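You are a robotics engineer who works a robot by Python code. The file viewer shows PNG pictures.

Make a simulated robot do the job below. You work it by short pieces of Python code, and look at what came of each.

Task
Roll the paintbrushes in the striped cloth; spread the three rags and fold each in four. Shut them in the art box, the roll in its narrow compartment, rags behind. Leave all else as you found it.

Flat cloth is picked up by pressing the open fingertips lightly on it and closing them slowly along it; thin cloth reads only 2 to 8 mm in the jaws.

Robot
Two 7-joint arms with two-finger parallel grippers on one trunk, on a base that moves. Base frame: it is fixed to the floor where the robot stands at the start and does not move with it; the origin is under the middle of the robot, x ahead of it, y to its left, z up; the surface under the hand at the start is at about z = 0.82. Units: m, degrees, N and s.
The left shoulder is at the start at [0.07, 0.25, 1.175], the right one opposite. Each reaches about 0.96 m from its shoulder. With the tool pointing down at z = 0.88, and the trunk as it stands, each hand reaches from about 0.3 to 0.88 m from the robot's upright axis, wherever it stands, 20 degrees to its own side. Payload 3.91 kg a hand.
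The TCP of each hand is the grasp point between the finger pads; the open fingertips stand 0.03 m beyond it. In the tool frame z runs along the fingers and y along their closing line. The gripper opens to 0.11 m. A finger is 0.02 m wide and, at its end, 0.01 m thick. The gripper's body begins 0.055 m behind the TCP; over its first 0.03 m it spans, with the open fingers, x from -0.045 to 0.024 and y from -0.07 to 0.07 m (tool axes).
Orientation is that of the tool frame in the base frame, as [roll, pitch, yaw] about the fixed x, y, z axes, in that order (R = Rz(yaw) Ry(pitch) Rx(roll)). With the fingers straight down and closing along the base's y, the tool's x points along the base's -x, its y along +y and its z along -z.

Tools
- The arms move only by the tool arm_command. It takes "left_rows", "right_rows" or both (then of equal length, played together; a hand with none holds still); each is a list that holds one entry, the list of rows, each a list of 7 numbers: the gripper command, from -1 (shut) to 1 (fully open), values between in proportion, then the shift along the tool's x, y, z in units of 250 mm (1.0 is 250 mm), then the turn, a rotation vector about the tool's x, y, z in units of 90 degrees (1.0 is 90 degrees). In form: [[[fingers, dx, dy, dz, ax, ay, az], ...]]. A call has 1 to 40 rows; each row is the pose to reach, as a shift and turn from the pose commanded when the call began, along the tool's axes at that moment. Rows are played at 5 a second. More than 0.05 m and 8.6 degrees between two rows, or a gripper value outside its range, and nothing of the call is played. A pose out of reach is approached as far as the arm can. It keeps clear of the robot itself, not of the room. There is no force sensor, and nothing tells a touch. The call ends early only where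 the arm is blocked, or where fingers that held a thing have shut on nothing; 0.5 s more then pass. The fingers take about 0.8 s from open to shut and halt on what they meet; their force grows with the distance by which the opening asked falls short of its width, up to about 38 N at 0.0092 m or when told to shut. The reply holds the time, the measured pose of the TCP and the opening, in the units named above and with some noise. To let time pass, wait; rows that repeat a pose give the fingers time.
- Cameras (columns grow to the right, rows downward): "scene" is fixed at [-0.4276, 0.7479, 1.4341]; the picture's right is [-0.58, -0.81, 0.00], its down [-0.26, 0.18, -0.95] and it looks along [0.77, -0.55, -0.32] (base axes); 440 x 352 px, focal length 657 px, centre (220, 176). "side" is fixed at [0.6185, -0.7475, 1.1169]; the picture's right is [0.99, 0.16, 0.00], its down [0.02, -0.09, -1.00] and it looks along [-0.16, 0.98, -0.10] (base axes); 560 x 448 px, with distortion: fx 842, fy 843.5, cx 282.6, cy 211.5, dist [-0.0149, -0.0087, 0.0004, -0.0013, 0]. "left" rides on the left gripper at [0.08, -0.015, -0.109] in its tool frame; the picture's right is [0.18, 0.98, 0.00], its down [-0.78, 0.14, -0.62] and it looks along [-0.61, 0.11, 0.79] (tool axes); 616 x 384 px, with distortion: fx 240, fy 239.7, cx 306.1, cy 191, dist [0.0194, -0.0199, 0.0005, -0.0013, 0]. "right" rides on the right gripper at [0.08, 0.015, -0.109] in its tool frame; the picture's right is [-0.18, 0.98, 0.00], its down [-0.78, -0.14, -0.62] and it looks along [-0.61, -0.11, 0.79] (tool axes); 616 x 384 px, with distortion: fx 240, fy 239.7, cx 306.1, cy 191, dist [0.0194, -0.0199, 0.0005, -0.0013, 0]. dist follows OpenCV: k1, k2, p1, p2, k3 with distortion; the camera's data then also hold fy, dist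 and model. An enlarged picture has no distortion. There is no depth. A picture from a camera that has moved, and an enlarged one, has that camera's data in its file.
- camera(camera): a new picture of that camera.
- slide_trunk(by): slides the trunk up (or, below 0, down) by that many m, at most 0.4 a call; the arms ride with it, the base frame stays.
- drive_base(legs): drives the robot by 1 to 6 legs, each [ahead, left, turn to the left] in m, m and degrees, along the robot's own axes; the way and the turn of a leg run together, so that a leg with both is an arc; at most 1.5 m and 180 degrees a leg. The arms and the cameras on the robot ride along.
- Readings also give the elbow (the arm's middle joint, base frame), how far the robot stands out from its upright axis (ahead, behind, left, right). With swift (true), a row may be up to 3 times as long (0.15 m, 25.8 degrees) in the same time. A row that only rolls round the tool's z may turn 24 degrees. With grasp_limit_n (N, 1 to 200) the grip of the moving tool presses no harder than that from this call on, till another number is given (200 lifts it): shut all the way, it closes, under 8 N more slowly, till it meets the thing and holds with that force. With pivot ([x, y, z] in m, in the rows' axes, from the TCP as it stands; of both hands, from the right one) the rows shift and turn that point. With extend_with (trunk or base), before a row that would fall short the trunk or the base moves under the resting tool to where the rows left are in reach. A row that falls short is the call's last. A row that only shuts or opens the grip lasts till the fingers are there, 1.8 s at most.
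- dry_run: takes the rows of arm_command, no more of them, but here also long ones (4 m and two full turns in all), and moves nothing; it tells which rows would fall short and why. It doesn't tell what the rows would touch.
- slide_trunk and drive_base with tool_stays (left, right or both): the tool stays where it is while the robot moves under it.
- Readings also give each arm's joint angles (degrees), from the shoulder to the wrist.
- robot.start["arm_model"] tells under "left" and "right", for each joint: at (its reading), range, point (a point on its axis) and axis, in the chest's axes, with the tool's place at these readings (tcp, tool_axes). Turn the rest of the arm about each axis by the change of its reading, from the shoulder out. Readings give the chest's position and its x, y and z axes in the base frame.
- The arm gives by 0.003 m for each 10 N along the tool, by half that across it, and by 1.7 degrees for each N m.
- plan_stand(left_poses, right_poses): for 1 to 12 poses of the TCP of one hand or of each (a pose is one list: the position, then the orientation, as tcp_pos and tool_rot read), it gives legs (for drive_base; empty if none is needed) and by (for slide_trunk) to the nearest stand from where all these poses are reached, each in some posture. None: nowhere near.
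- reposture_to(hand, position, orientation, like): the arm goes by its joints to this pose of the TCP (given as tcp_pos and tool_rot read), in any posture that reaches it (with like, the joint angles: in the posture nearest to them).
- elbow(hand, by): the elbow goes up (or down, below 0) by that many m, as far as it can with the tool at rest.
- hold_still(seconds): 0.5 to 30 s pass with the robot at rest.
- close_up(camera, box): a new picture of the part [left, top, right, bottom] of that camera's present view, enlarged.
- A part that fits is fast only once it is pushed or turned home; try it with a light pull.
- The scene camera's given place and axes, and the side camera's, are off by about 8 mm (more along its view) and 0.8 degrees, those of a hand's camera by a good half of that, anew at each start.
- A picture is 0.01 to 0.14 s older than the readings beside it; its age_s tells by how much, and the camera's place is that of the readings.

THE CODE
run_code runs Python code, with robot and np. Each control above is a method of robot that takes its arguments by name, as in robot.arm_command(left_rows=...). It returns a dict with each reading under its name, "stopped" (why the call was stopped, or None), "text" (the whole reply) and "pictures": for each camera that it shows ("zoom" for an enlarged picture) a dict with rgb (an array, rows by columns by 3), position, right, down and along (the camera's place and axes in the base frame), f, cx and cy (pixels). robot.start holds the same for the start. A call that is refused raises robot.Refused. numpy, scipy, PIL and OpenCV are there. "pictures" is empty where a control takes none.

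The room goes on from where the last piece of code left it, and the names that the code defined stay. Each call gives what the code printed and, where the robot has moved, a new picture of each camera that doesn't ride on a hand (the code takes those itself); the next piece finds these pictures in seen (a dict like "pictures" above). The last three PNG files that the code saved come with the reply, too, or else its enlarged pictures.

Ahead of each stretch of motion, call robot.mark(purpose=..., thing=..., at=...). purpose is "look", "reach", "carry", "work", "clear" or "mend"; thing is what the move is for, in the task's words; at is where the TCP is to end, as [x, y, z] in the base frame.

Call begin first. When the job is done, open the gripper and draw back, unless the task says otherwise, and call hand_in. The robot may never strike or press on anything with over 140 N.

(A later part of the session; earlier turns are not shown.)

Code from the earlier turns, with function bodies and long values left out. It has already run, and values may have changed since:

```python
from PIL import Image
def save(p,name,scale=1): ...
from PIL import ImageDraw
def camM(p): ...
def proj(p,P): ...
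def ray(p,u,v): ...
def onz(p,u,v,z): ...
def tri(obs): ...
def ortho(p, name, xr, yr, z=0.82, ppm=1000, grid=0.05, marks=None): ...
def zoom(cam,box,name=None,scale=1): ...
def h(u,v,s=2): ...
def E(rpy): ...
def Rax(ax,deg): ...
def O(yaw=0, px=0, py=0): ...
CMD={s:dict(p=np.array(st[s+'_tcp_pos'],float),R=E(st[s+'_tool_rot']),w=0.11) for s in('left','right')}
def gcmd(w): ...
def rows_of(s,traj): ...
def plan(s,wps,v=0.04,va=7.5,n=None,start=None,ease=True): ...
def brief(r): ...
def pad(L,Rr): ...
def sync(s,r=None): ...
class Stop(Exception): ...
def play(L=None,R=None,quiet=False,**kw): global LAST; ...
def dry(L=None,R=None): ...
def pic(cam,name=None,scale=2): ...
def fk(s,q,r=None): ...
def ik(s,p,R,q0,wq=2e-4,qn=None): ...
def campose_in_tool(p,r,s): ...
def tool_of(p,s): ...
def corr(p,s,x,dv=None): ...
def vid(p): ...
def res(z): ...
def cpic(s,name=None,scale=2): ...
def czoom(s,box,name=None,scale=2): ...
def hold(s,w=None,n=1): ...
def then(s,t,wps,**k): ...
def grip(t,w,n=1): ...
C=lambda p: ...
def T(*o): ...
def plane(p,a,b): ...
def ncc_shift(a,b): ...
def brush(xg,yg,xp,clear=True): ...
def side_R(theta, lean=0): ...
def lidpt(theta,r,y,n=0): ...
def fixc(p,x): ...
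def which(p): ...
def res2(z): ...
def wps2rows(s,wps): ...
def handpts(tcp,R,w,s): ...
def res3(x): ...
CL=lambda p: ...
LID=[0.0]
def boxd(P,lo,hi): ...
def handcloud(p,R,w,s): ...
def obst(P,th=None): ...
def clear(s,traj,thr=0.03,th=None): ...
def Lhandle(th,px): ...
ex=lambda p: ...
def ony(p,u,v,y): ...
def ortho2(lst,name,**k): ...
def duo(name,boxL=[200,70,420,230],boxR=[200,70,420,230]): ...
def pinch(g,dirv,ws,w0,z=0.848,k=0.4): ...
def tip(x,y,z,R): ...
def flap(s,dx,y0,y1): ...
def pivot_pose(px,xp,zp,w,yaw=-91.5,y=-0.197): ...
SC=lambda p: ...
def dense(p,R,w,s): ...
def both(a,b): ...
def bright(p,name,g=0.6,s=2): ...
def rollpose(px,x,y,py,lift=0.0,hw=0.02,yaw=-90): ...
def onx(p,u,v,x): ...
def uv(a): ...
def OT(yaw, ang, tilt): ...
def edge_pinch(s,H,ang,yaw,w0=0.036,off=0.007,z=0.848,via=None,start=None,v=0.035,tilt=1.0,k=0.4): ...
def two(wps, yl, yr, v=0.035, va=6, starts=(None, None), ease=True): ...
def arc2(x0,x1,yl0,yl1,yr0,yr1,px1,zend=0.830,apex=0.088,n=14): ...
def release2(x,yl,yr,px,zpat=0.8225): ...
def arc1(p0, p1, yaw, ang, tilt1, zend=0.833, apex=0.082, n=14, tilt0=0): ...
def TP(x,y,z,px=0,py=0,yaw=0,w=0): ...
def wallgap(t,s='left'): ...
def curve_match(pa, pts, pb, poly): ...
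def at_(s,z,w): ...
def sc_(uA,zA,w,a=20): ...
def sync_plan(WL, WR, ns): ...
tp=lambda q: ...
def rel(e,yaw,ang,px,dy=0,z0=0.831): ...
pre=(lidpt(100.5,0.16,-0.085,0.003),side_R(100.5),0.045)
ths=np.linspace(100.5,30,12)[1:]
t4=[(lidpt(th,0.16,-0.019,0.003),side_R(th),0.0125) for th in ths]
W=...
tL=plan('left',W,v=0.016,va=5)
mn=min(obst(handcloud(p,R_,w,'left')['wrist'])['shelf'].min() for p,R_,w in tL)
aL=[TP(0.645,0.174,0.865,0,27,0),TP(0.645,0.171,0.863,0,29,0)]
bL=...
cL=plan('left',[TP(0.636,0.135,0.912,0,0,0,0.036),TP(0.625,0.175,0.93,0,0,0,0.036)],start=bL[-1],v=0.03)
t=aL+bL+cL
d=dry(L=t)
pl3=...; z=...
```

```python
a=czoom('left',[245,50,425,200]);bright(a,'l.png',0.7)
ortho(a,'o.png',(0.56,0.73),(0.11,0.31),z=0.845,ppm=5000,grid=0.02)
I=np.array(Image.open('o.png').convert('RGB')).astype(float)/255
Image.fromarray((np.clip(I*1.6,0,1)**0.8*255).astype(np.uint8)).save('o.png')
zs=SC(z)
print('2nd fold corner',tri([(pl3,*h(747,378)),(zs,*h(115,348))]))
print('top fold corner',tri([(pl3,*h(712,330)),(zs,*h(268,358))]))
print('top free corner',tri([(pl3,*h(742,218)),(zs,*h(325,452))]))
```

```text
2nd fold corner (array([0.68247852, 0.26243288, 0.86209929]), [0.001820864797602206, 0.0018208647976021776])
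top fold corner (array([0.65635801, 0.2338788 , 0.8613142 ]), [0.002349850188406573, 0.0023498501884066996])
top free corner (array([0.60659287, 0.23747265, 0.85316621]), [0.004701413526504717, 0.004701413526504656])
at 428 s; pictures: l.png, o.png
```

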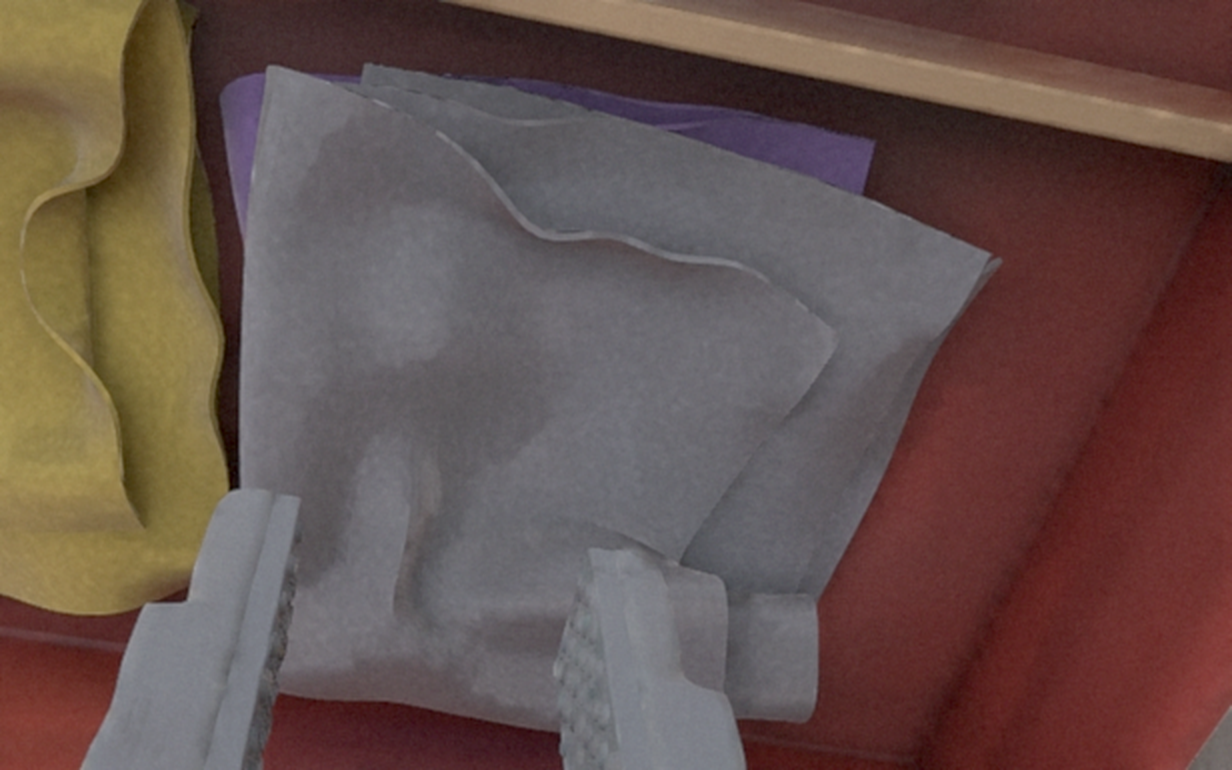

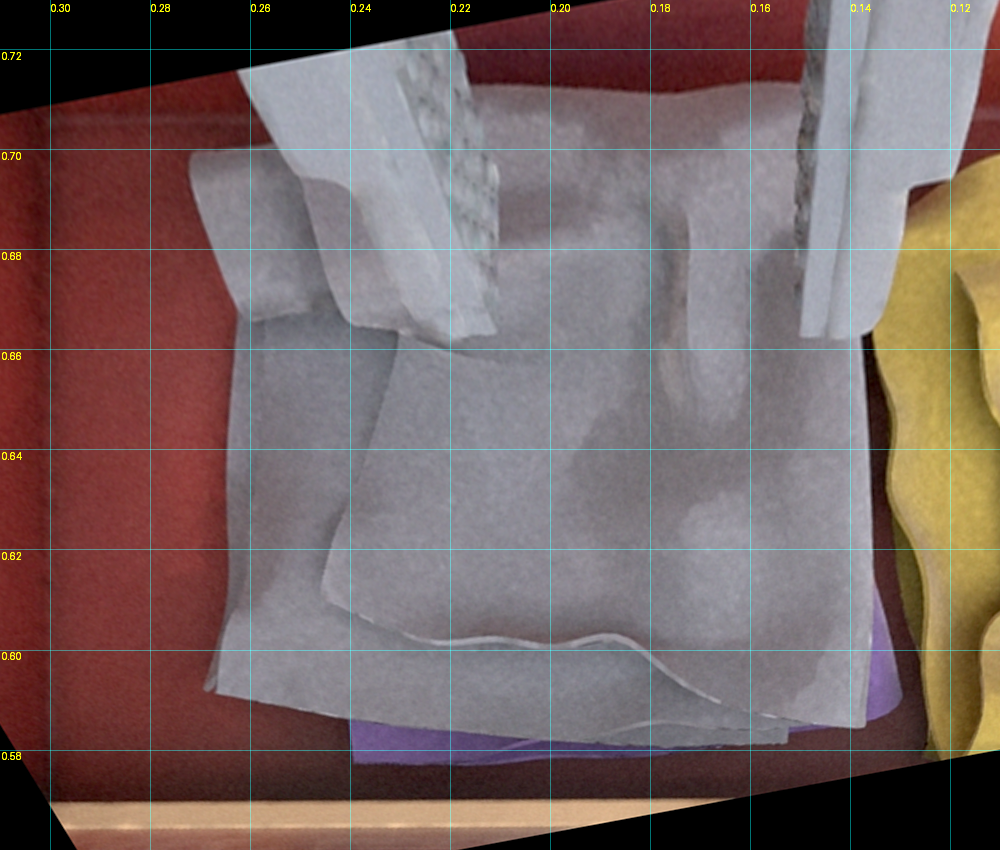

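```python
for uv_ in [(550,182),(500,188)]:
    c,w=ray(zs,*h(*uv_));print([(c+w*(xx-c[0])/w[0]).round(3).tolist() for xx in(0.68,0.70)])
pH,RH=Lhandle(30,15);print(pH)
wait=(pH-RH.apply([0,0,0.07])+np.array([-0.025,0,0]),RH,0.04);print(wait[0])
tL=plan('left',[(np.array([0.555,0.165,1.0]),O(-25,5),0.04),wait],v=0.04,va=8)
tR=plan('right',[(np.array([0.71,-0.25,1.03]),O(-90,0,80),0.045),pre],n=max(len(tL),11))
tL=plan('left',[(np.array([0.555,0.165,1.0]),O(-25,5),0.04),wait],n=len(tR))
print(len(tL),len(tR));clear('left',tL,thr=0.05);clear('right',tR,thr=0.05);both(tL,tR)
clear('left',[wait]*len(ths),thr=0.06,th=list(ths));both([wait],t4)
d=dry(L=tL,R=tR)
```

```text
[[0.68, 0.136, 0.873], [0.7, 0.125, 0.863]]
[[0.68, 0.151, 0.876], [0.7, 0.141, 0.866]]
[0.54963234 0.147      1.05141763]
[0.50651501 0.147      1.11903243]
13 13
left n=13 {'fing-box': (0.037, 0), 'wrist-shelf': (0.04, 1)}
right n=13 {'fing-lid': (0.037, 12), 'body-wall': (0.043, 12)}
hands (0.26, 'fing', 'fing', 12)
left n=11 {'fing-lid': (0.027, 7)}
hands (0.159, 'fing', 'fing', 8)
every row is in reach
at 428 s; pictures: scene, side
```

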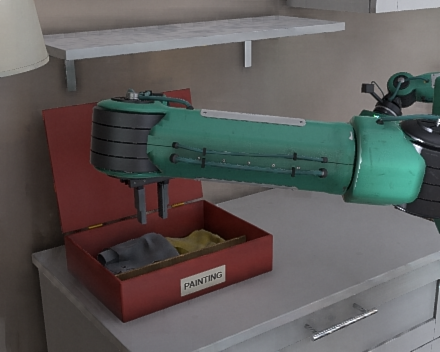

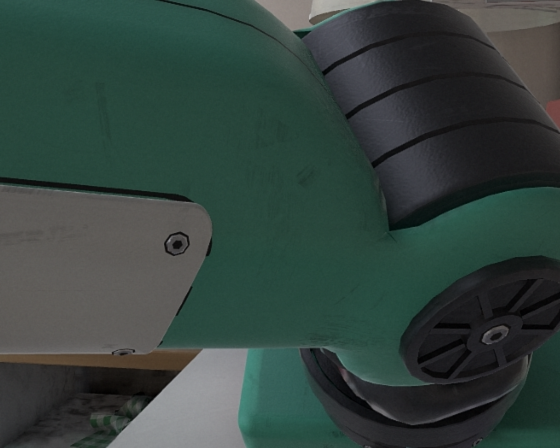

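```python
robot.mark(purpose='reach',thing='art box lid',at=[float(v) for v in tR[-1][0]])
r=play(L=tL,R=tR)
pl4=cpic('left');bright(pl4,'l.png',0.7)
pr=cpic('right')
I=Image.fromarray(pr['rgb']).resize((1232,768),Image.LANCZOS);D=ImageDraw.Draw(I)
for P_ in [lidpt(100.5,r_,y_,n_) for r_ in(0.02,0.06,0.1,0.13,0.16,0.19,0.22,0.247) for y_ in(-0.024,) for n_ in(0,0.006)]:
    u,v=proj(pr,np.array([P_]))[0];u=u*2+0.5;v=v*2+0.5;D.ellipse([u-2,v-2,u+2,v+2],outline=(0,255,255))
I.save('r.png')
z=zoom('scene',[55,185,285,330]);bright(z,'s.png',0.7)
```

```text
t=431.3 stop=None
  l p[0.5071, 0.1473, 1.1188] rot[165.1, -0.2, 90.1] w0.0393 err(mm)[ 0.6  0.3 -0.2] q[117, 70, -98, 120, 95, -91, -39]
  r p[0.7596, -0.0852, 1.0561] rot[-90.3, -79.6, 0.4] w0.0437 err(mm)[ 0.5 -0.2  0.3] q[74, 9, -73, 50, -22, 52, -79]
at 431 s; pictures: scene, side, l.png, r.png, s.png
```

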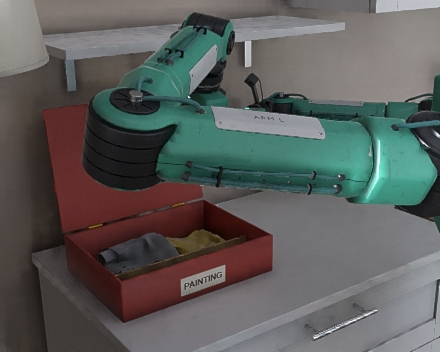

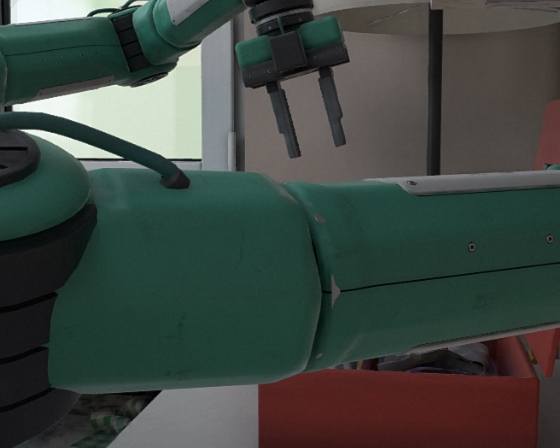

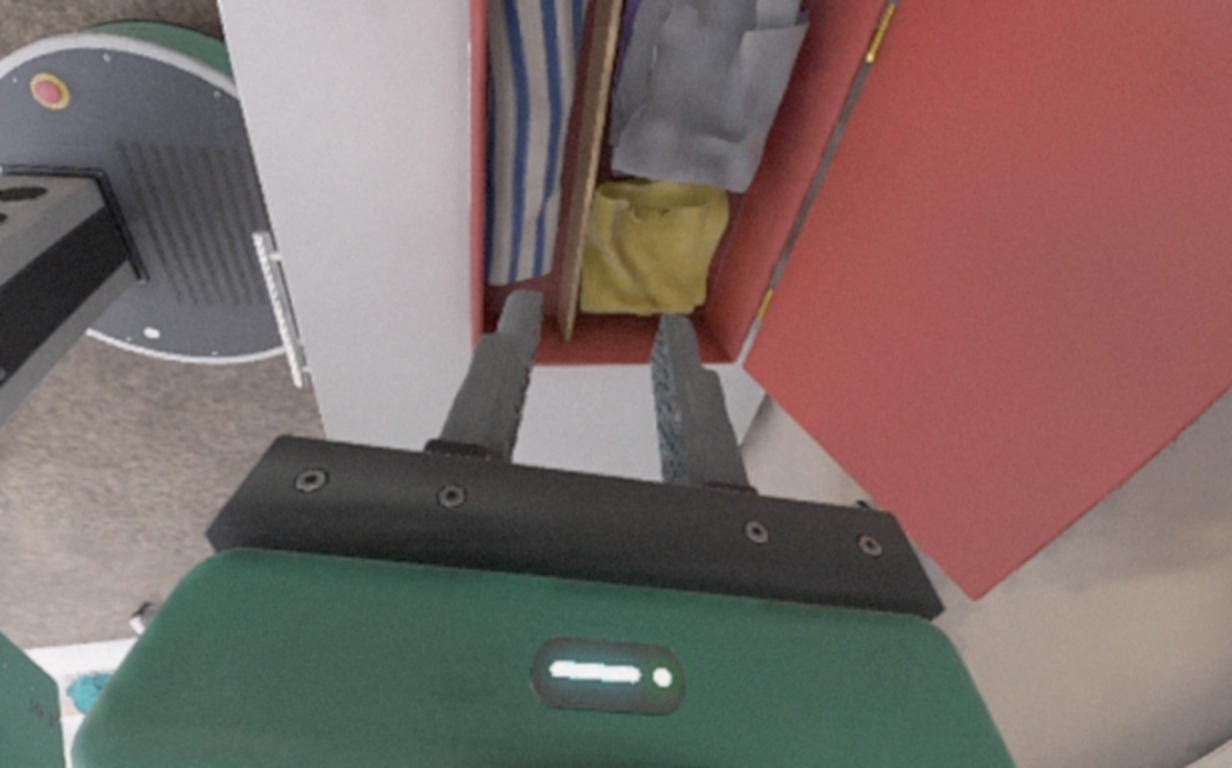

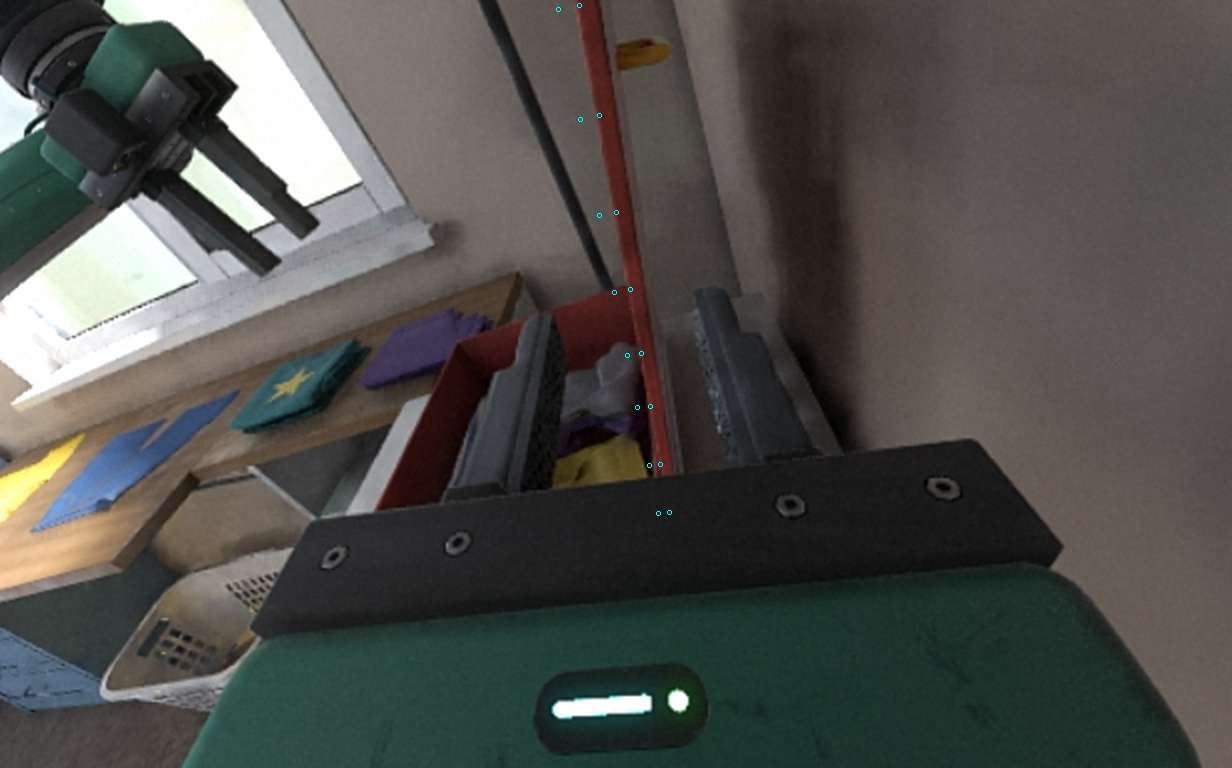

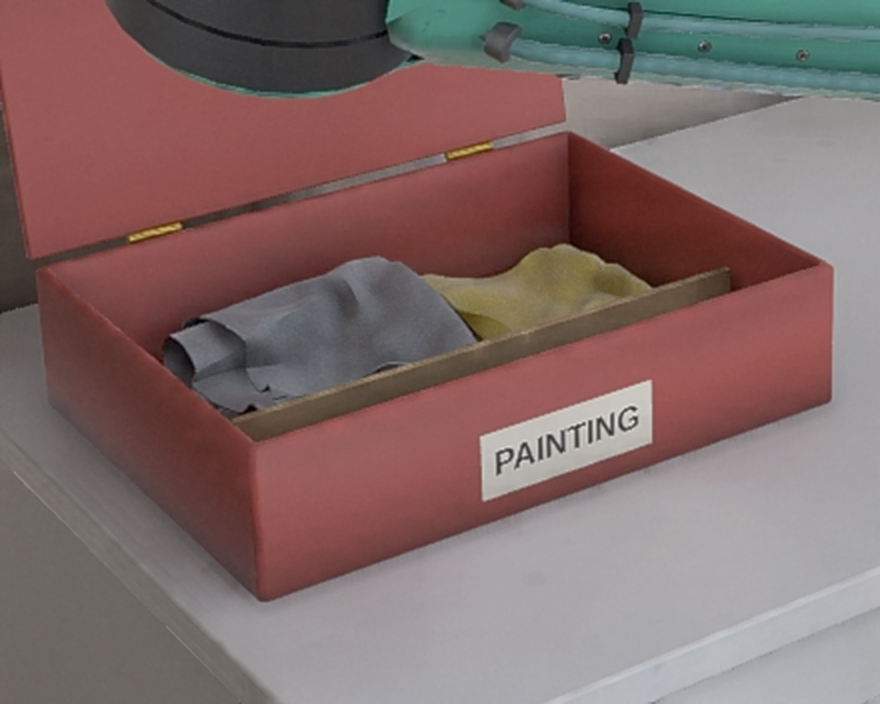

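```python
t3=[(lidpt(100.5,0.16,-0.06,0.007),side_R(100.5),0.042),(lidpt(100.5,0.16,-0.032,0.008),side_R(100.5),0.032),(lidpt(100.5,0.16,-0.019,0.008),side_R(100.5),0.022),(lidpt(100.2,0.16,-0.019,0.008),side_R(100.2),0.0125)]
sp=np.ones(14);sp[0]=0.4;sp[1]=0.8;sp[-1]=0.35;sp[-2]=0.7
ths=100.2-(70.2)*np.cumsum(sp)/sp.sum()
t4=[(lidpt(th,0.16,-0.019,0.003+0.005*(th-30)/70),side_R(th),0.0125) for th in ths]
clear('right',t4,thr=0.04,th=list(ths));both(hold('left'),t4);d=dry(R=t3+t4)
if 'every row' in d['text']:
    robot.mark(purpose='reach',thing='art box lid',at=[float(v) for v in t3[-1][0]])
    play(R=t3)
    robot.mark(purpose='work',thing='art box lid',at=[float(v) for v in t4[-1][0]])
    r=play(R=t4);LID[0]=30
    pl4=cpic('left')
    I=Image.fromarray(pl4['rgb']).resize((1232,768),Image.LANCZOS);D=ImageDraw.Draw(I)
    for P_ in [lidpt(30,0.2185,y_,0.032) for y_ in(0.11,0.147,0.184)]+[lidpt(30,0.247,y_,0.006) for y_ in(-0.024,0.05,0.147,0.25)]:
        u,v=proj(pl4,np.array([P_]))[0];u=u*2+0.5;v=v*2+0.5;D.ellipse([u-3,v-3,u+3,v+3],outline=(0,255,255))
    I.save('l.png');pr=cpic('right','r.png')
```

```text
right n=14 {'fing-lid': (-0.002, 0)}
hands (0.159, 'fing', 'fing', 10)
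every row is in reach
t=432.8 stop=None
  l p[0.507, 0.1475, 1.1189] rot[165.0, -0.1, 90.1] w0.0393 err(mm)[ 0.5  0.5 -0.1] q[117, 70, -98, 120, 95, -91, -39]
  r p[0.7649, -0.0193, 1.0546] rot[-89.7, -79.7, -0.1] w0.0122 err(mm)[ 1.7 -0.3 -0.5] q[75, -1, -72, 39, -22, 52, -81]
t=436.1 stop=None
  l p[0.5071, 0.1475, 1.1189] rot[165.0, -0.1, 90.1] w0.0393 err(mm)[ 0.6  0.5 -0.1] q[117, 70, -98, 120, 95, -91, -40]
  r p[0.59, -0.0196, 0.9811] rot[90.0, -30.0, -180.0] w0.0123 err(mm)[ 0.1 -0.6 -0.5] q[56, 14, -69, 84, -47, 29, -136]
at 436 s; pictures: scene, side, l.png, r.png
```

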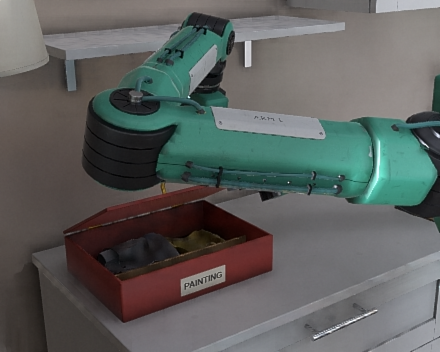

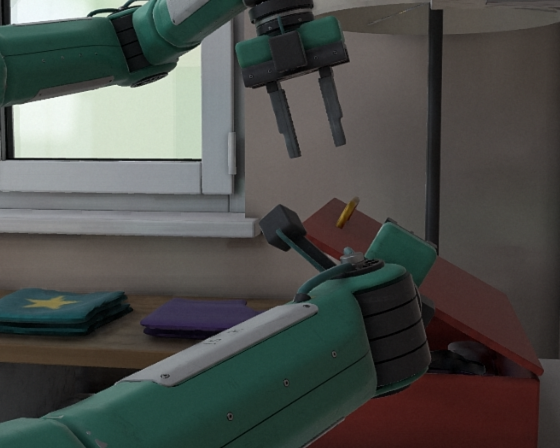

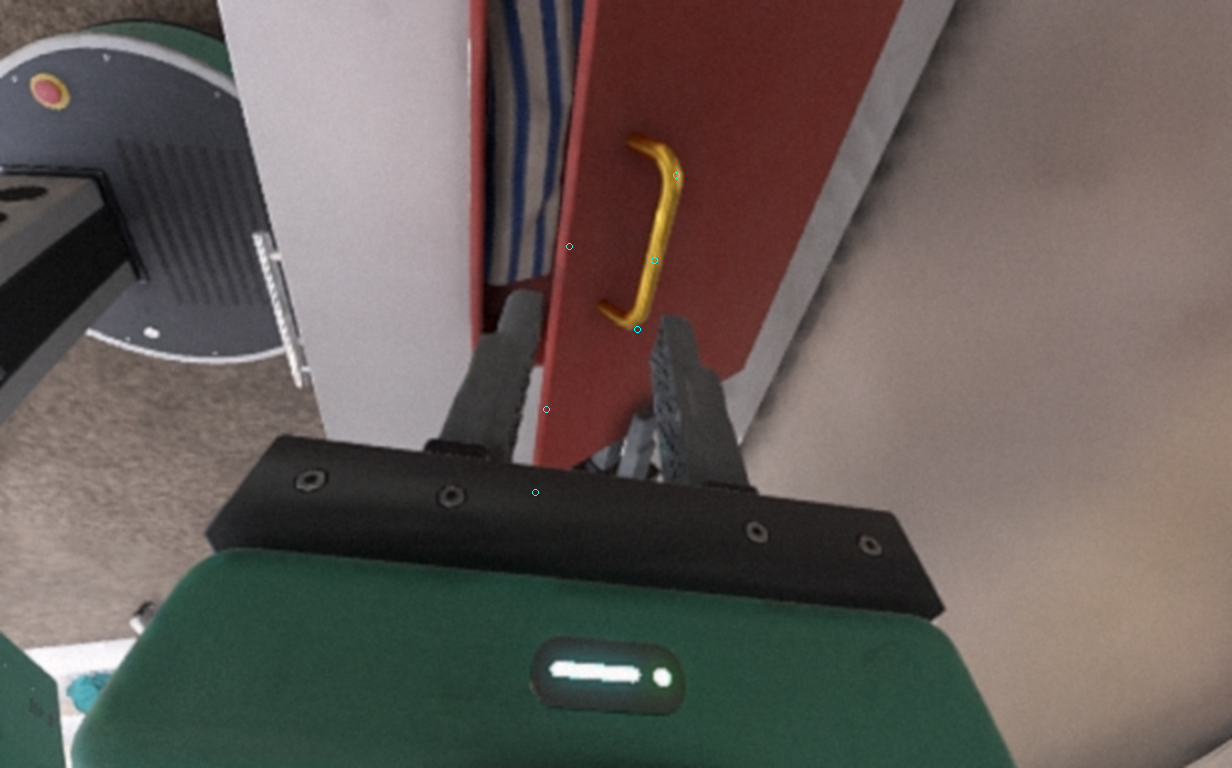

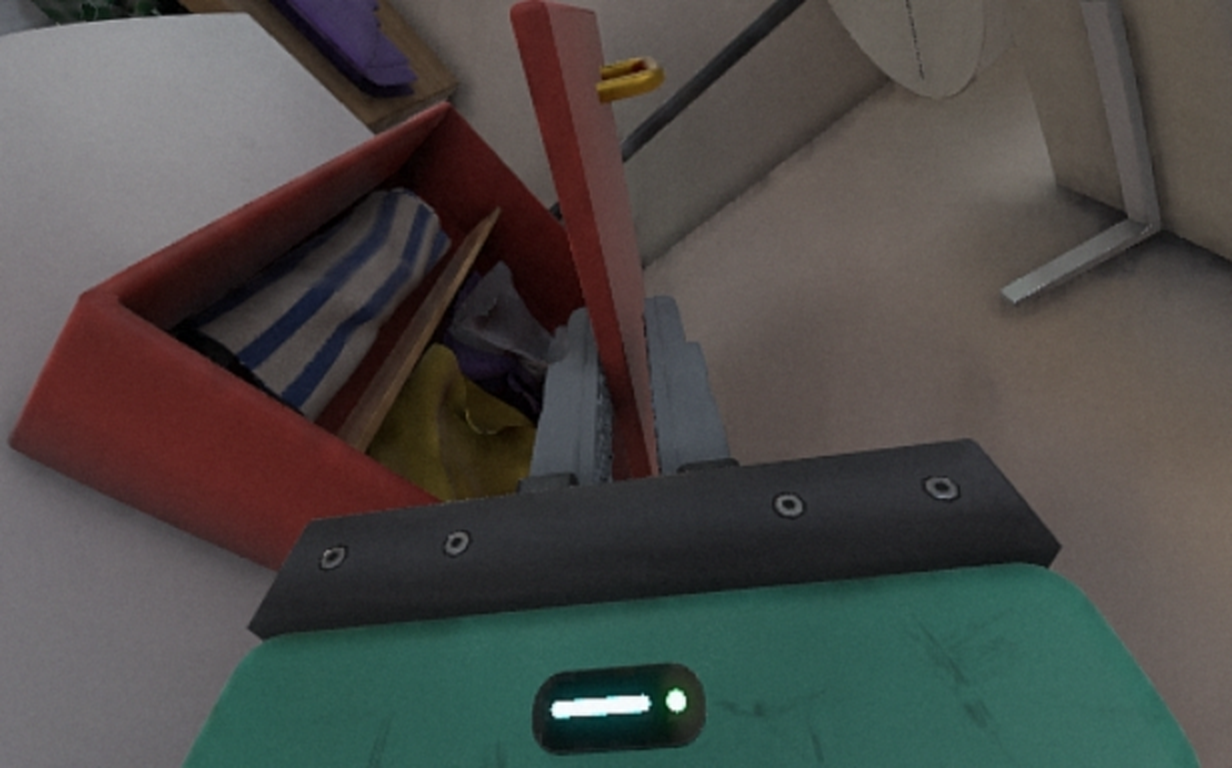

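```python
print('near foot',tri([(pl4,*h(601,307)),(pr,*h(600,92))]))
print('near bend',tri([(pl4,*h(637,320)),(pr,*h(655,78))]))
print('model',lidpt(30,0.2185,0.147,0.032),lidpt(30,0.2185,0.11,0.006))
for uv_ in [(672,180),(643,305)]:print(onz(pl4,*h(*uv_),1.035).round(4))
print(onz(pl4,*h(630,142),1.013).round(4),onz(pl4,*h(601,307),1.013).round(4))
```

```text
near foot (array([0.54187704, 0.10710795, 1.01053817]), [0.0001884970470954652, 0.00018849704709553223])
near bend (array([0.55405121, 0.11286742, 1.03122318]), [0.00045604295867491515, 0.0004560429586748663])
model [0.55377345 0.147      1.03596281] [0.54077345 0.11       1.01344615]
[0.5526 0.1819 1.035 ]
[0.554  0.1236 1.035 ]
[0.5394 0.1888 1.013 ] [0.5408 0.1086 1.013 ]
at 436 s; pictures: none, as the robot has not moved
```

```python
def LH(th,px,dz=-0.002,back=0.017):
    Rr=O(-90,px);return lidpt(th,0.2185,0.148,0.032)+np.array([0,0,dz*th/30])-Rr.apply([0,0,back]),Rr
for px in(15,10,7,4):
    p,Rr=LH(30,px)
    print(px,end=' ');clear('left',[(p,Rr,0.026)],thr=0.08,th=[29.5])
p,Rr=LH(30,7)
tL=plan('left',[(p-Rr.apply([0,0,0.03]),Rr,0.028),(p,Rr,0.026)],v=0.025)
print(len(tL));clear('left',tL,thr=0.06,th=[29.5]*len(tL));both(tL,hold('right'))
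sp=np.ones(11);sp[0]=0.5;sp[-1]=0.25;sp[-2]=0.45;sp[-3]=0.75
ths=30-30*np.cumsum(sp)/sp.sum()
tD=[(*LH(th,2+th/6),0) for th in ths]
clear('left',tD,thr=0.06,th=list(ths));d=dry(L=tL+tD)
```

```text
15 left n=1 {'fing-lid': (0.002, 0), 'body-lid': (0.07, 0), 'wrist-shelf': (0.078, 0)}
10 left n=1 {'fing-lid': (0.003, 0), 'body-lid': (0.073, 0), 'body-shelf': (0.079, 0), 'wrist-shelf': (0.061, 0)}
7 left n=1 {'fing-lid': (0.004, 0), 'body-lid': (0.075, 0), 'body-shelf': (0.08, 0), 'wrist-shelf': (0.05, 0)}
4 left n=1 {'fing-lid': (0.004, 0), 'body-lid': (0.078, 0), 'wrist-shelf': (0.039, 0)}
5
left n=5 {'fing-lid': (0.004, 4), 'body-shelf': (0.052, 1), 'wrist-shelf': (0.05, 4)}
hands (0.129, 'fing', 'fing', 4)
left n=11 {'fing-box': (0.019, 10), 'fing-lid': (0.01, 0), 'wrist-shelf': (0.053, 0)}
every row is in reach
at 436 s; pictures: scene, side
```

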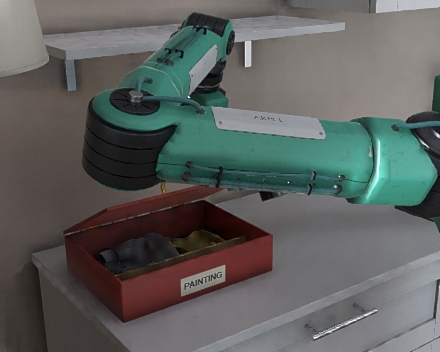

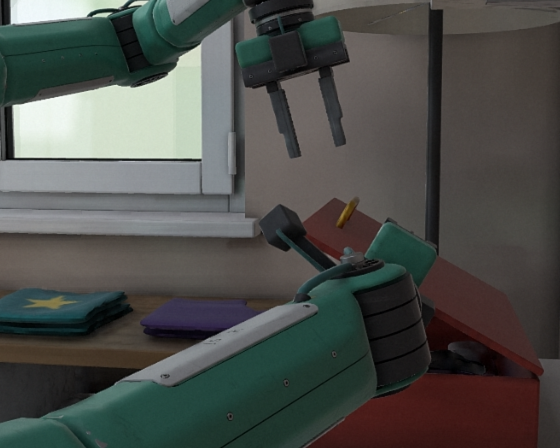

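```python
robot.mark(purpose='reach',thing='art box lid handle',at=[float(v) for v in tL[-1][0]])
r=play(L=grip(tL,0),grasp_limit_n=14)
pl4=cpic('left','l.png');z=zoom('side',[270,140,430,268],'s.png',2)
```

```text
t=439.2 stop=None
  l p[0.5515, 0.1484, 1.0512] rot[173.2, 0.2, 90.0] w0.0076 err(mm)[-0.2  0.4  0.4] q[110, 64, -103, 111, 95, -87, -44]
  r p[0.5899, -0.0194, 0.9814] rot[90.0, -30.1, -179.9] w0.0122 err(mm)[-0.  -0.4 -0.2] q[56, 14, -69, 84, -46, 29, -136]
at 439 s; pictures: scene, side, l.png, s.png
```

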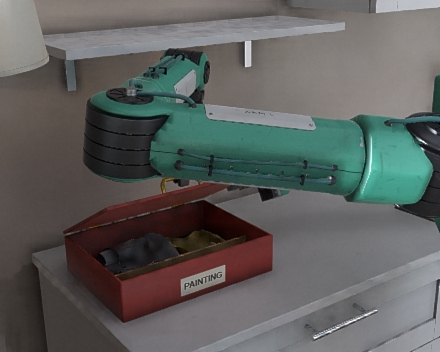

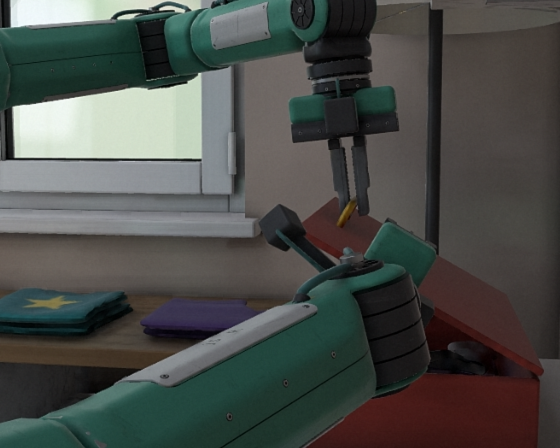

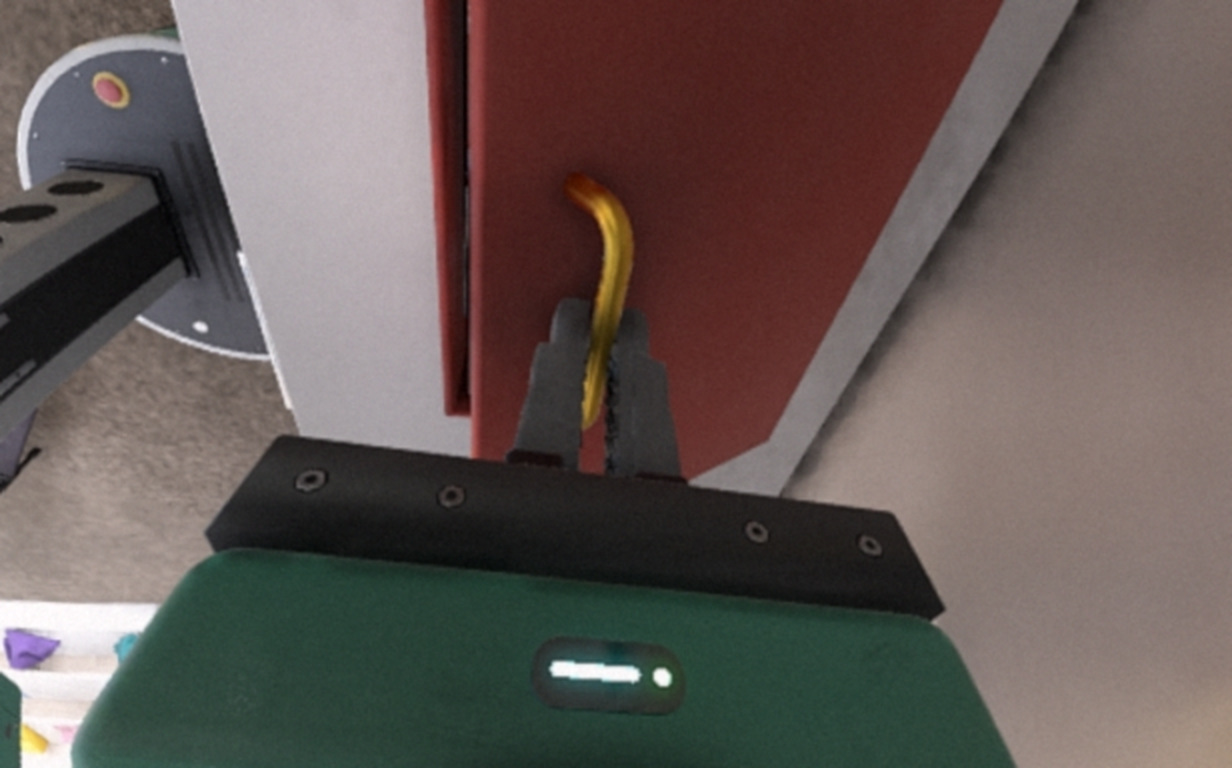

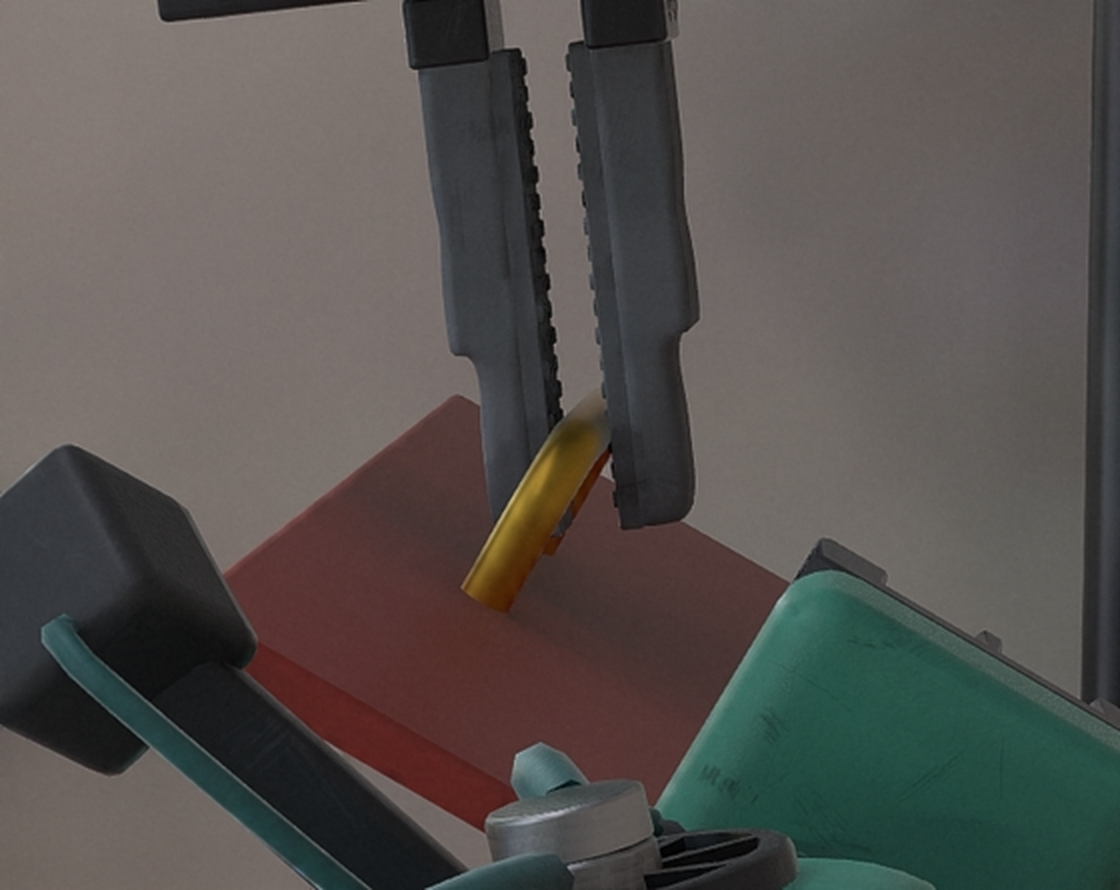

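```python
pR,RR=CMD['right']['p'].copy(),CMD['right']['R']
a1=[(pR+[0,-0.004,0],RR,0.026),(pR+[0,-0.035,0],RR,0.036),(pR+[0,-0.07,0],RR,0.045)]
a2=plan('right',[(np.array([0.57,-0.20,0.99]),side_R(38),0.07)],start=a1[-1],n=6)
clear('right',a1+a2,thr=0.03);d=dry(L=hold('left',n=3)+tD,R=a1+a2)
if 'every row' in d['text']:
    robot.mark(purpose='clear',thing='art box lid',at=[float(v) for v in a1[-1][0]])
    play(R=a1,quiet=True)
    robot.mark(purpose='work',thing='art box lid',at=[float(v) for v in tD[-1][0]])
    r=play(L=tD,R=a2);LID[0]=0
    pl4=cpic('left','l.png');pr=cpic('right','r.png');z=zoom('scene',[55,185,285,330]);bright(z,'s.png',0.7)
```

```text
right n=9 {'fing-lid': (0.01, 0)}
every row is in reach
t=442.9 stop=None
  l p[0.5092, 0.1484, 0.9484] rot[177.8, 0.0, 90.3] w0.0078 err(mm)[1.3 0.4 0.4] q[103, 67, -109, 117, 89, -80, -40]
  r p[0.5705, -0.2002, 0.9901] rot[90.1, -37.9, 179.7] w0.0705 err(mm)[ 0.5 -0.2  0.1] q[50, 37, -62, 100, -39, 37, -131]
at 443 s; pictures: scene, side, l.png, r.png, s.png
```

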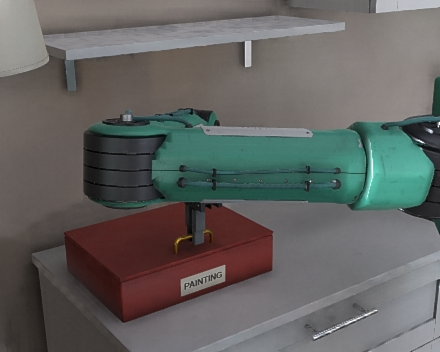

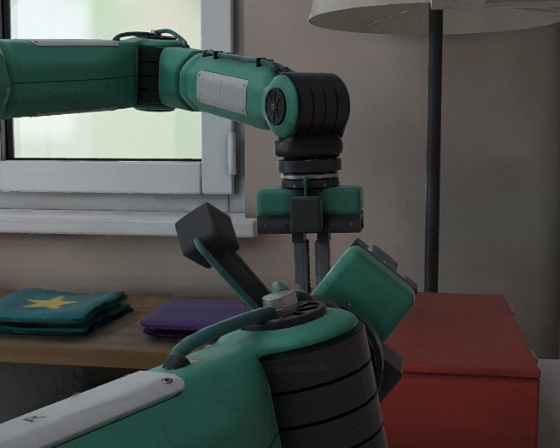

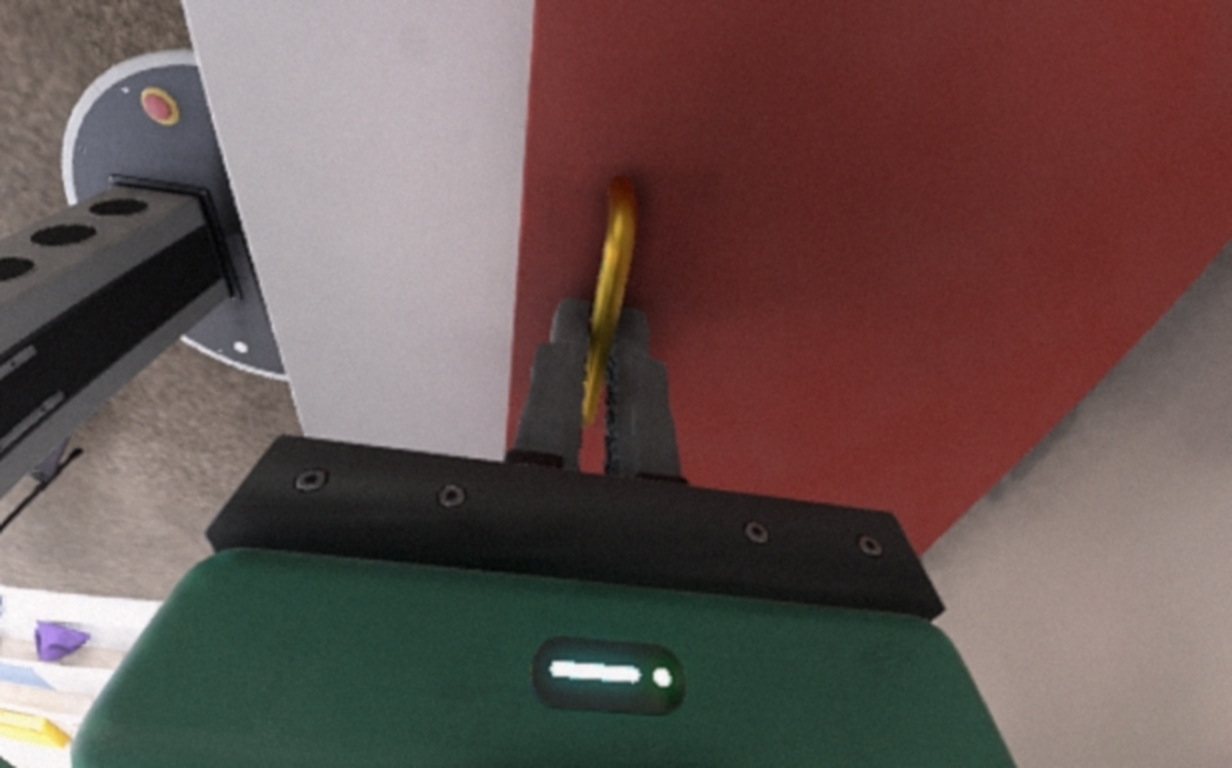

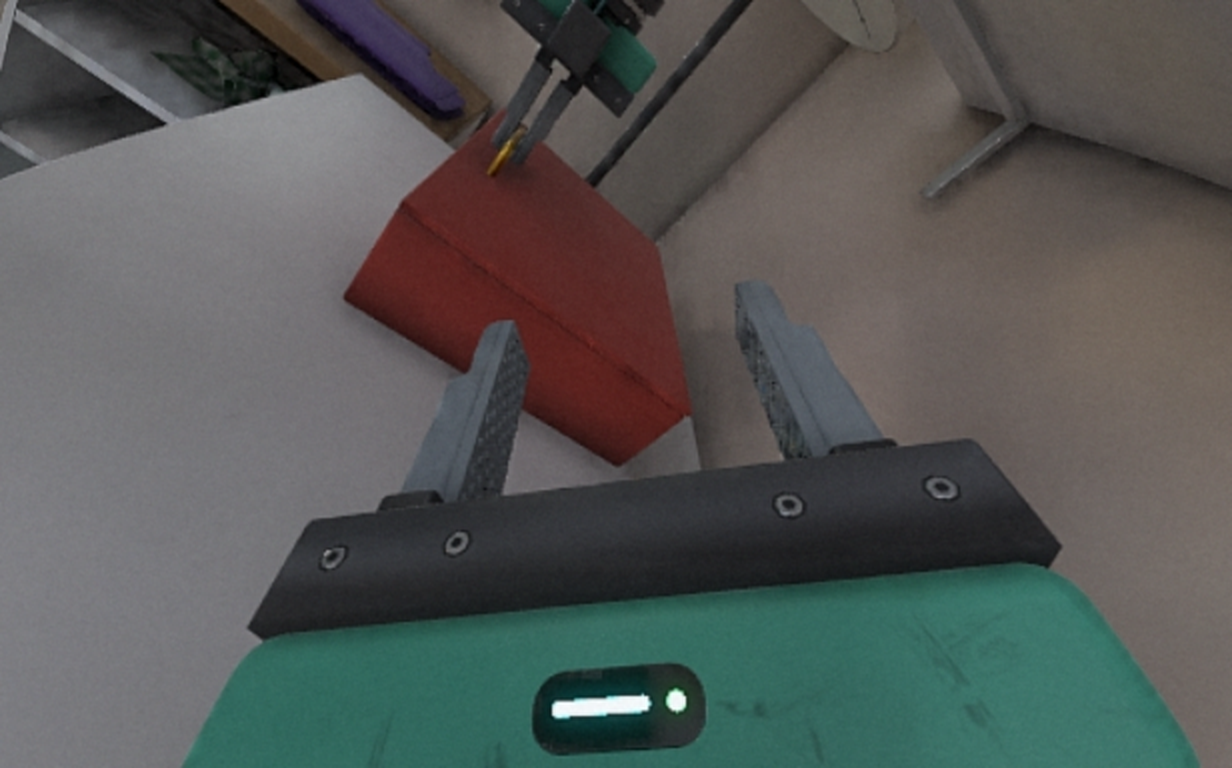

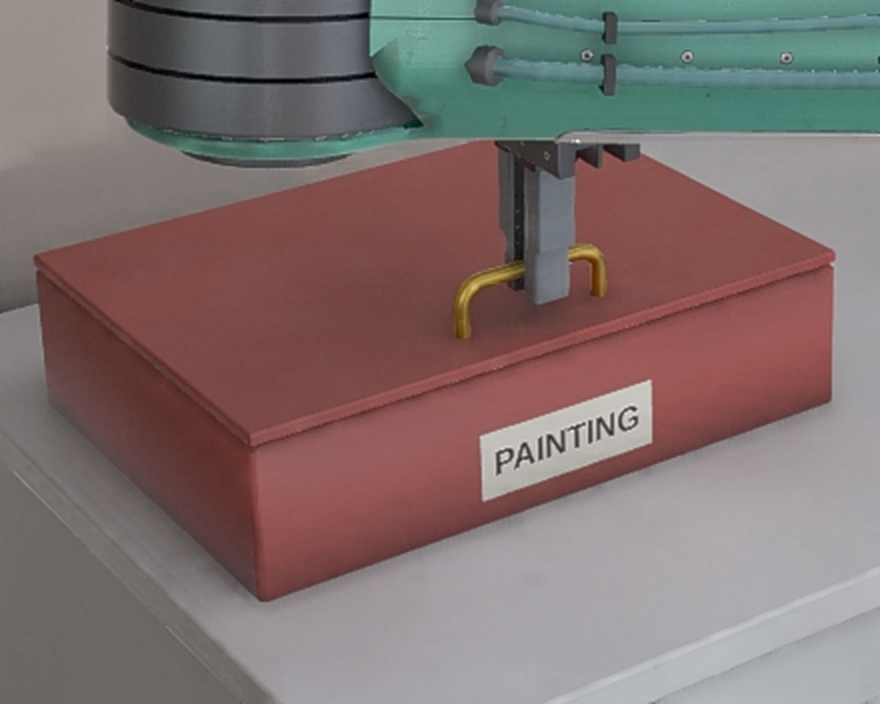

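```python
p,Rr=CMD['left']['p'].copy(),CMD['left']['R']
t=[(p,Rr,0.026),(p+[0,0,0.012],Rr,0.04)]
t=then('left',t,[(p+[-0.008,0,0.05],Rr,0.065),(np.array([0.44,0.15,1.07]),O(-90,8),0.09)],v=0.035)
clear('left',t,thr=0.03);d=dry(L=t)
if 'every row' in d['text']:
    robot.mark(purpose='clear',thing='art box lid handle',at=[float(v) for v in t[-1][0]])
    r=play(L=t,grasp_limit_n=200)
    z=zoom('scene',[55,185,285,330]);bright(z,'s.png',0.7)
    b=czoom('right',[160,30,360,240]);bright(b,'r.png',0.7)
    pl4=cpic('left','l.png')
```

```text
left n=7 {'fing-box': (0.019, 0), 'fing-lid': (0.013, 0)}
every row is in reach
t=445.0 stop=None
  l p[0.4413, 0.15, 1.0704] rot[172.1, -0.1, 89.8] w0.0899 err(mm)[1.3 0.  0.4] q[115, 76, -100, 129, 97, -92, -37]
  r p[0.5707, -0.2004, 0.9898] rot[90.1, -37.9, 179.7] w0.0705 err(mm)[ 0.7 -0.4 -0.2] q[50, 36, -62, 99, -39, 37, -131]
at 445 s; pictures: scene, side, s.png, r.png, l.png
```

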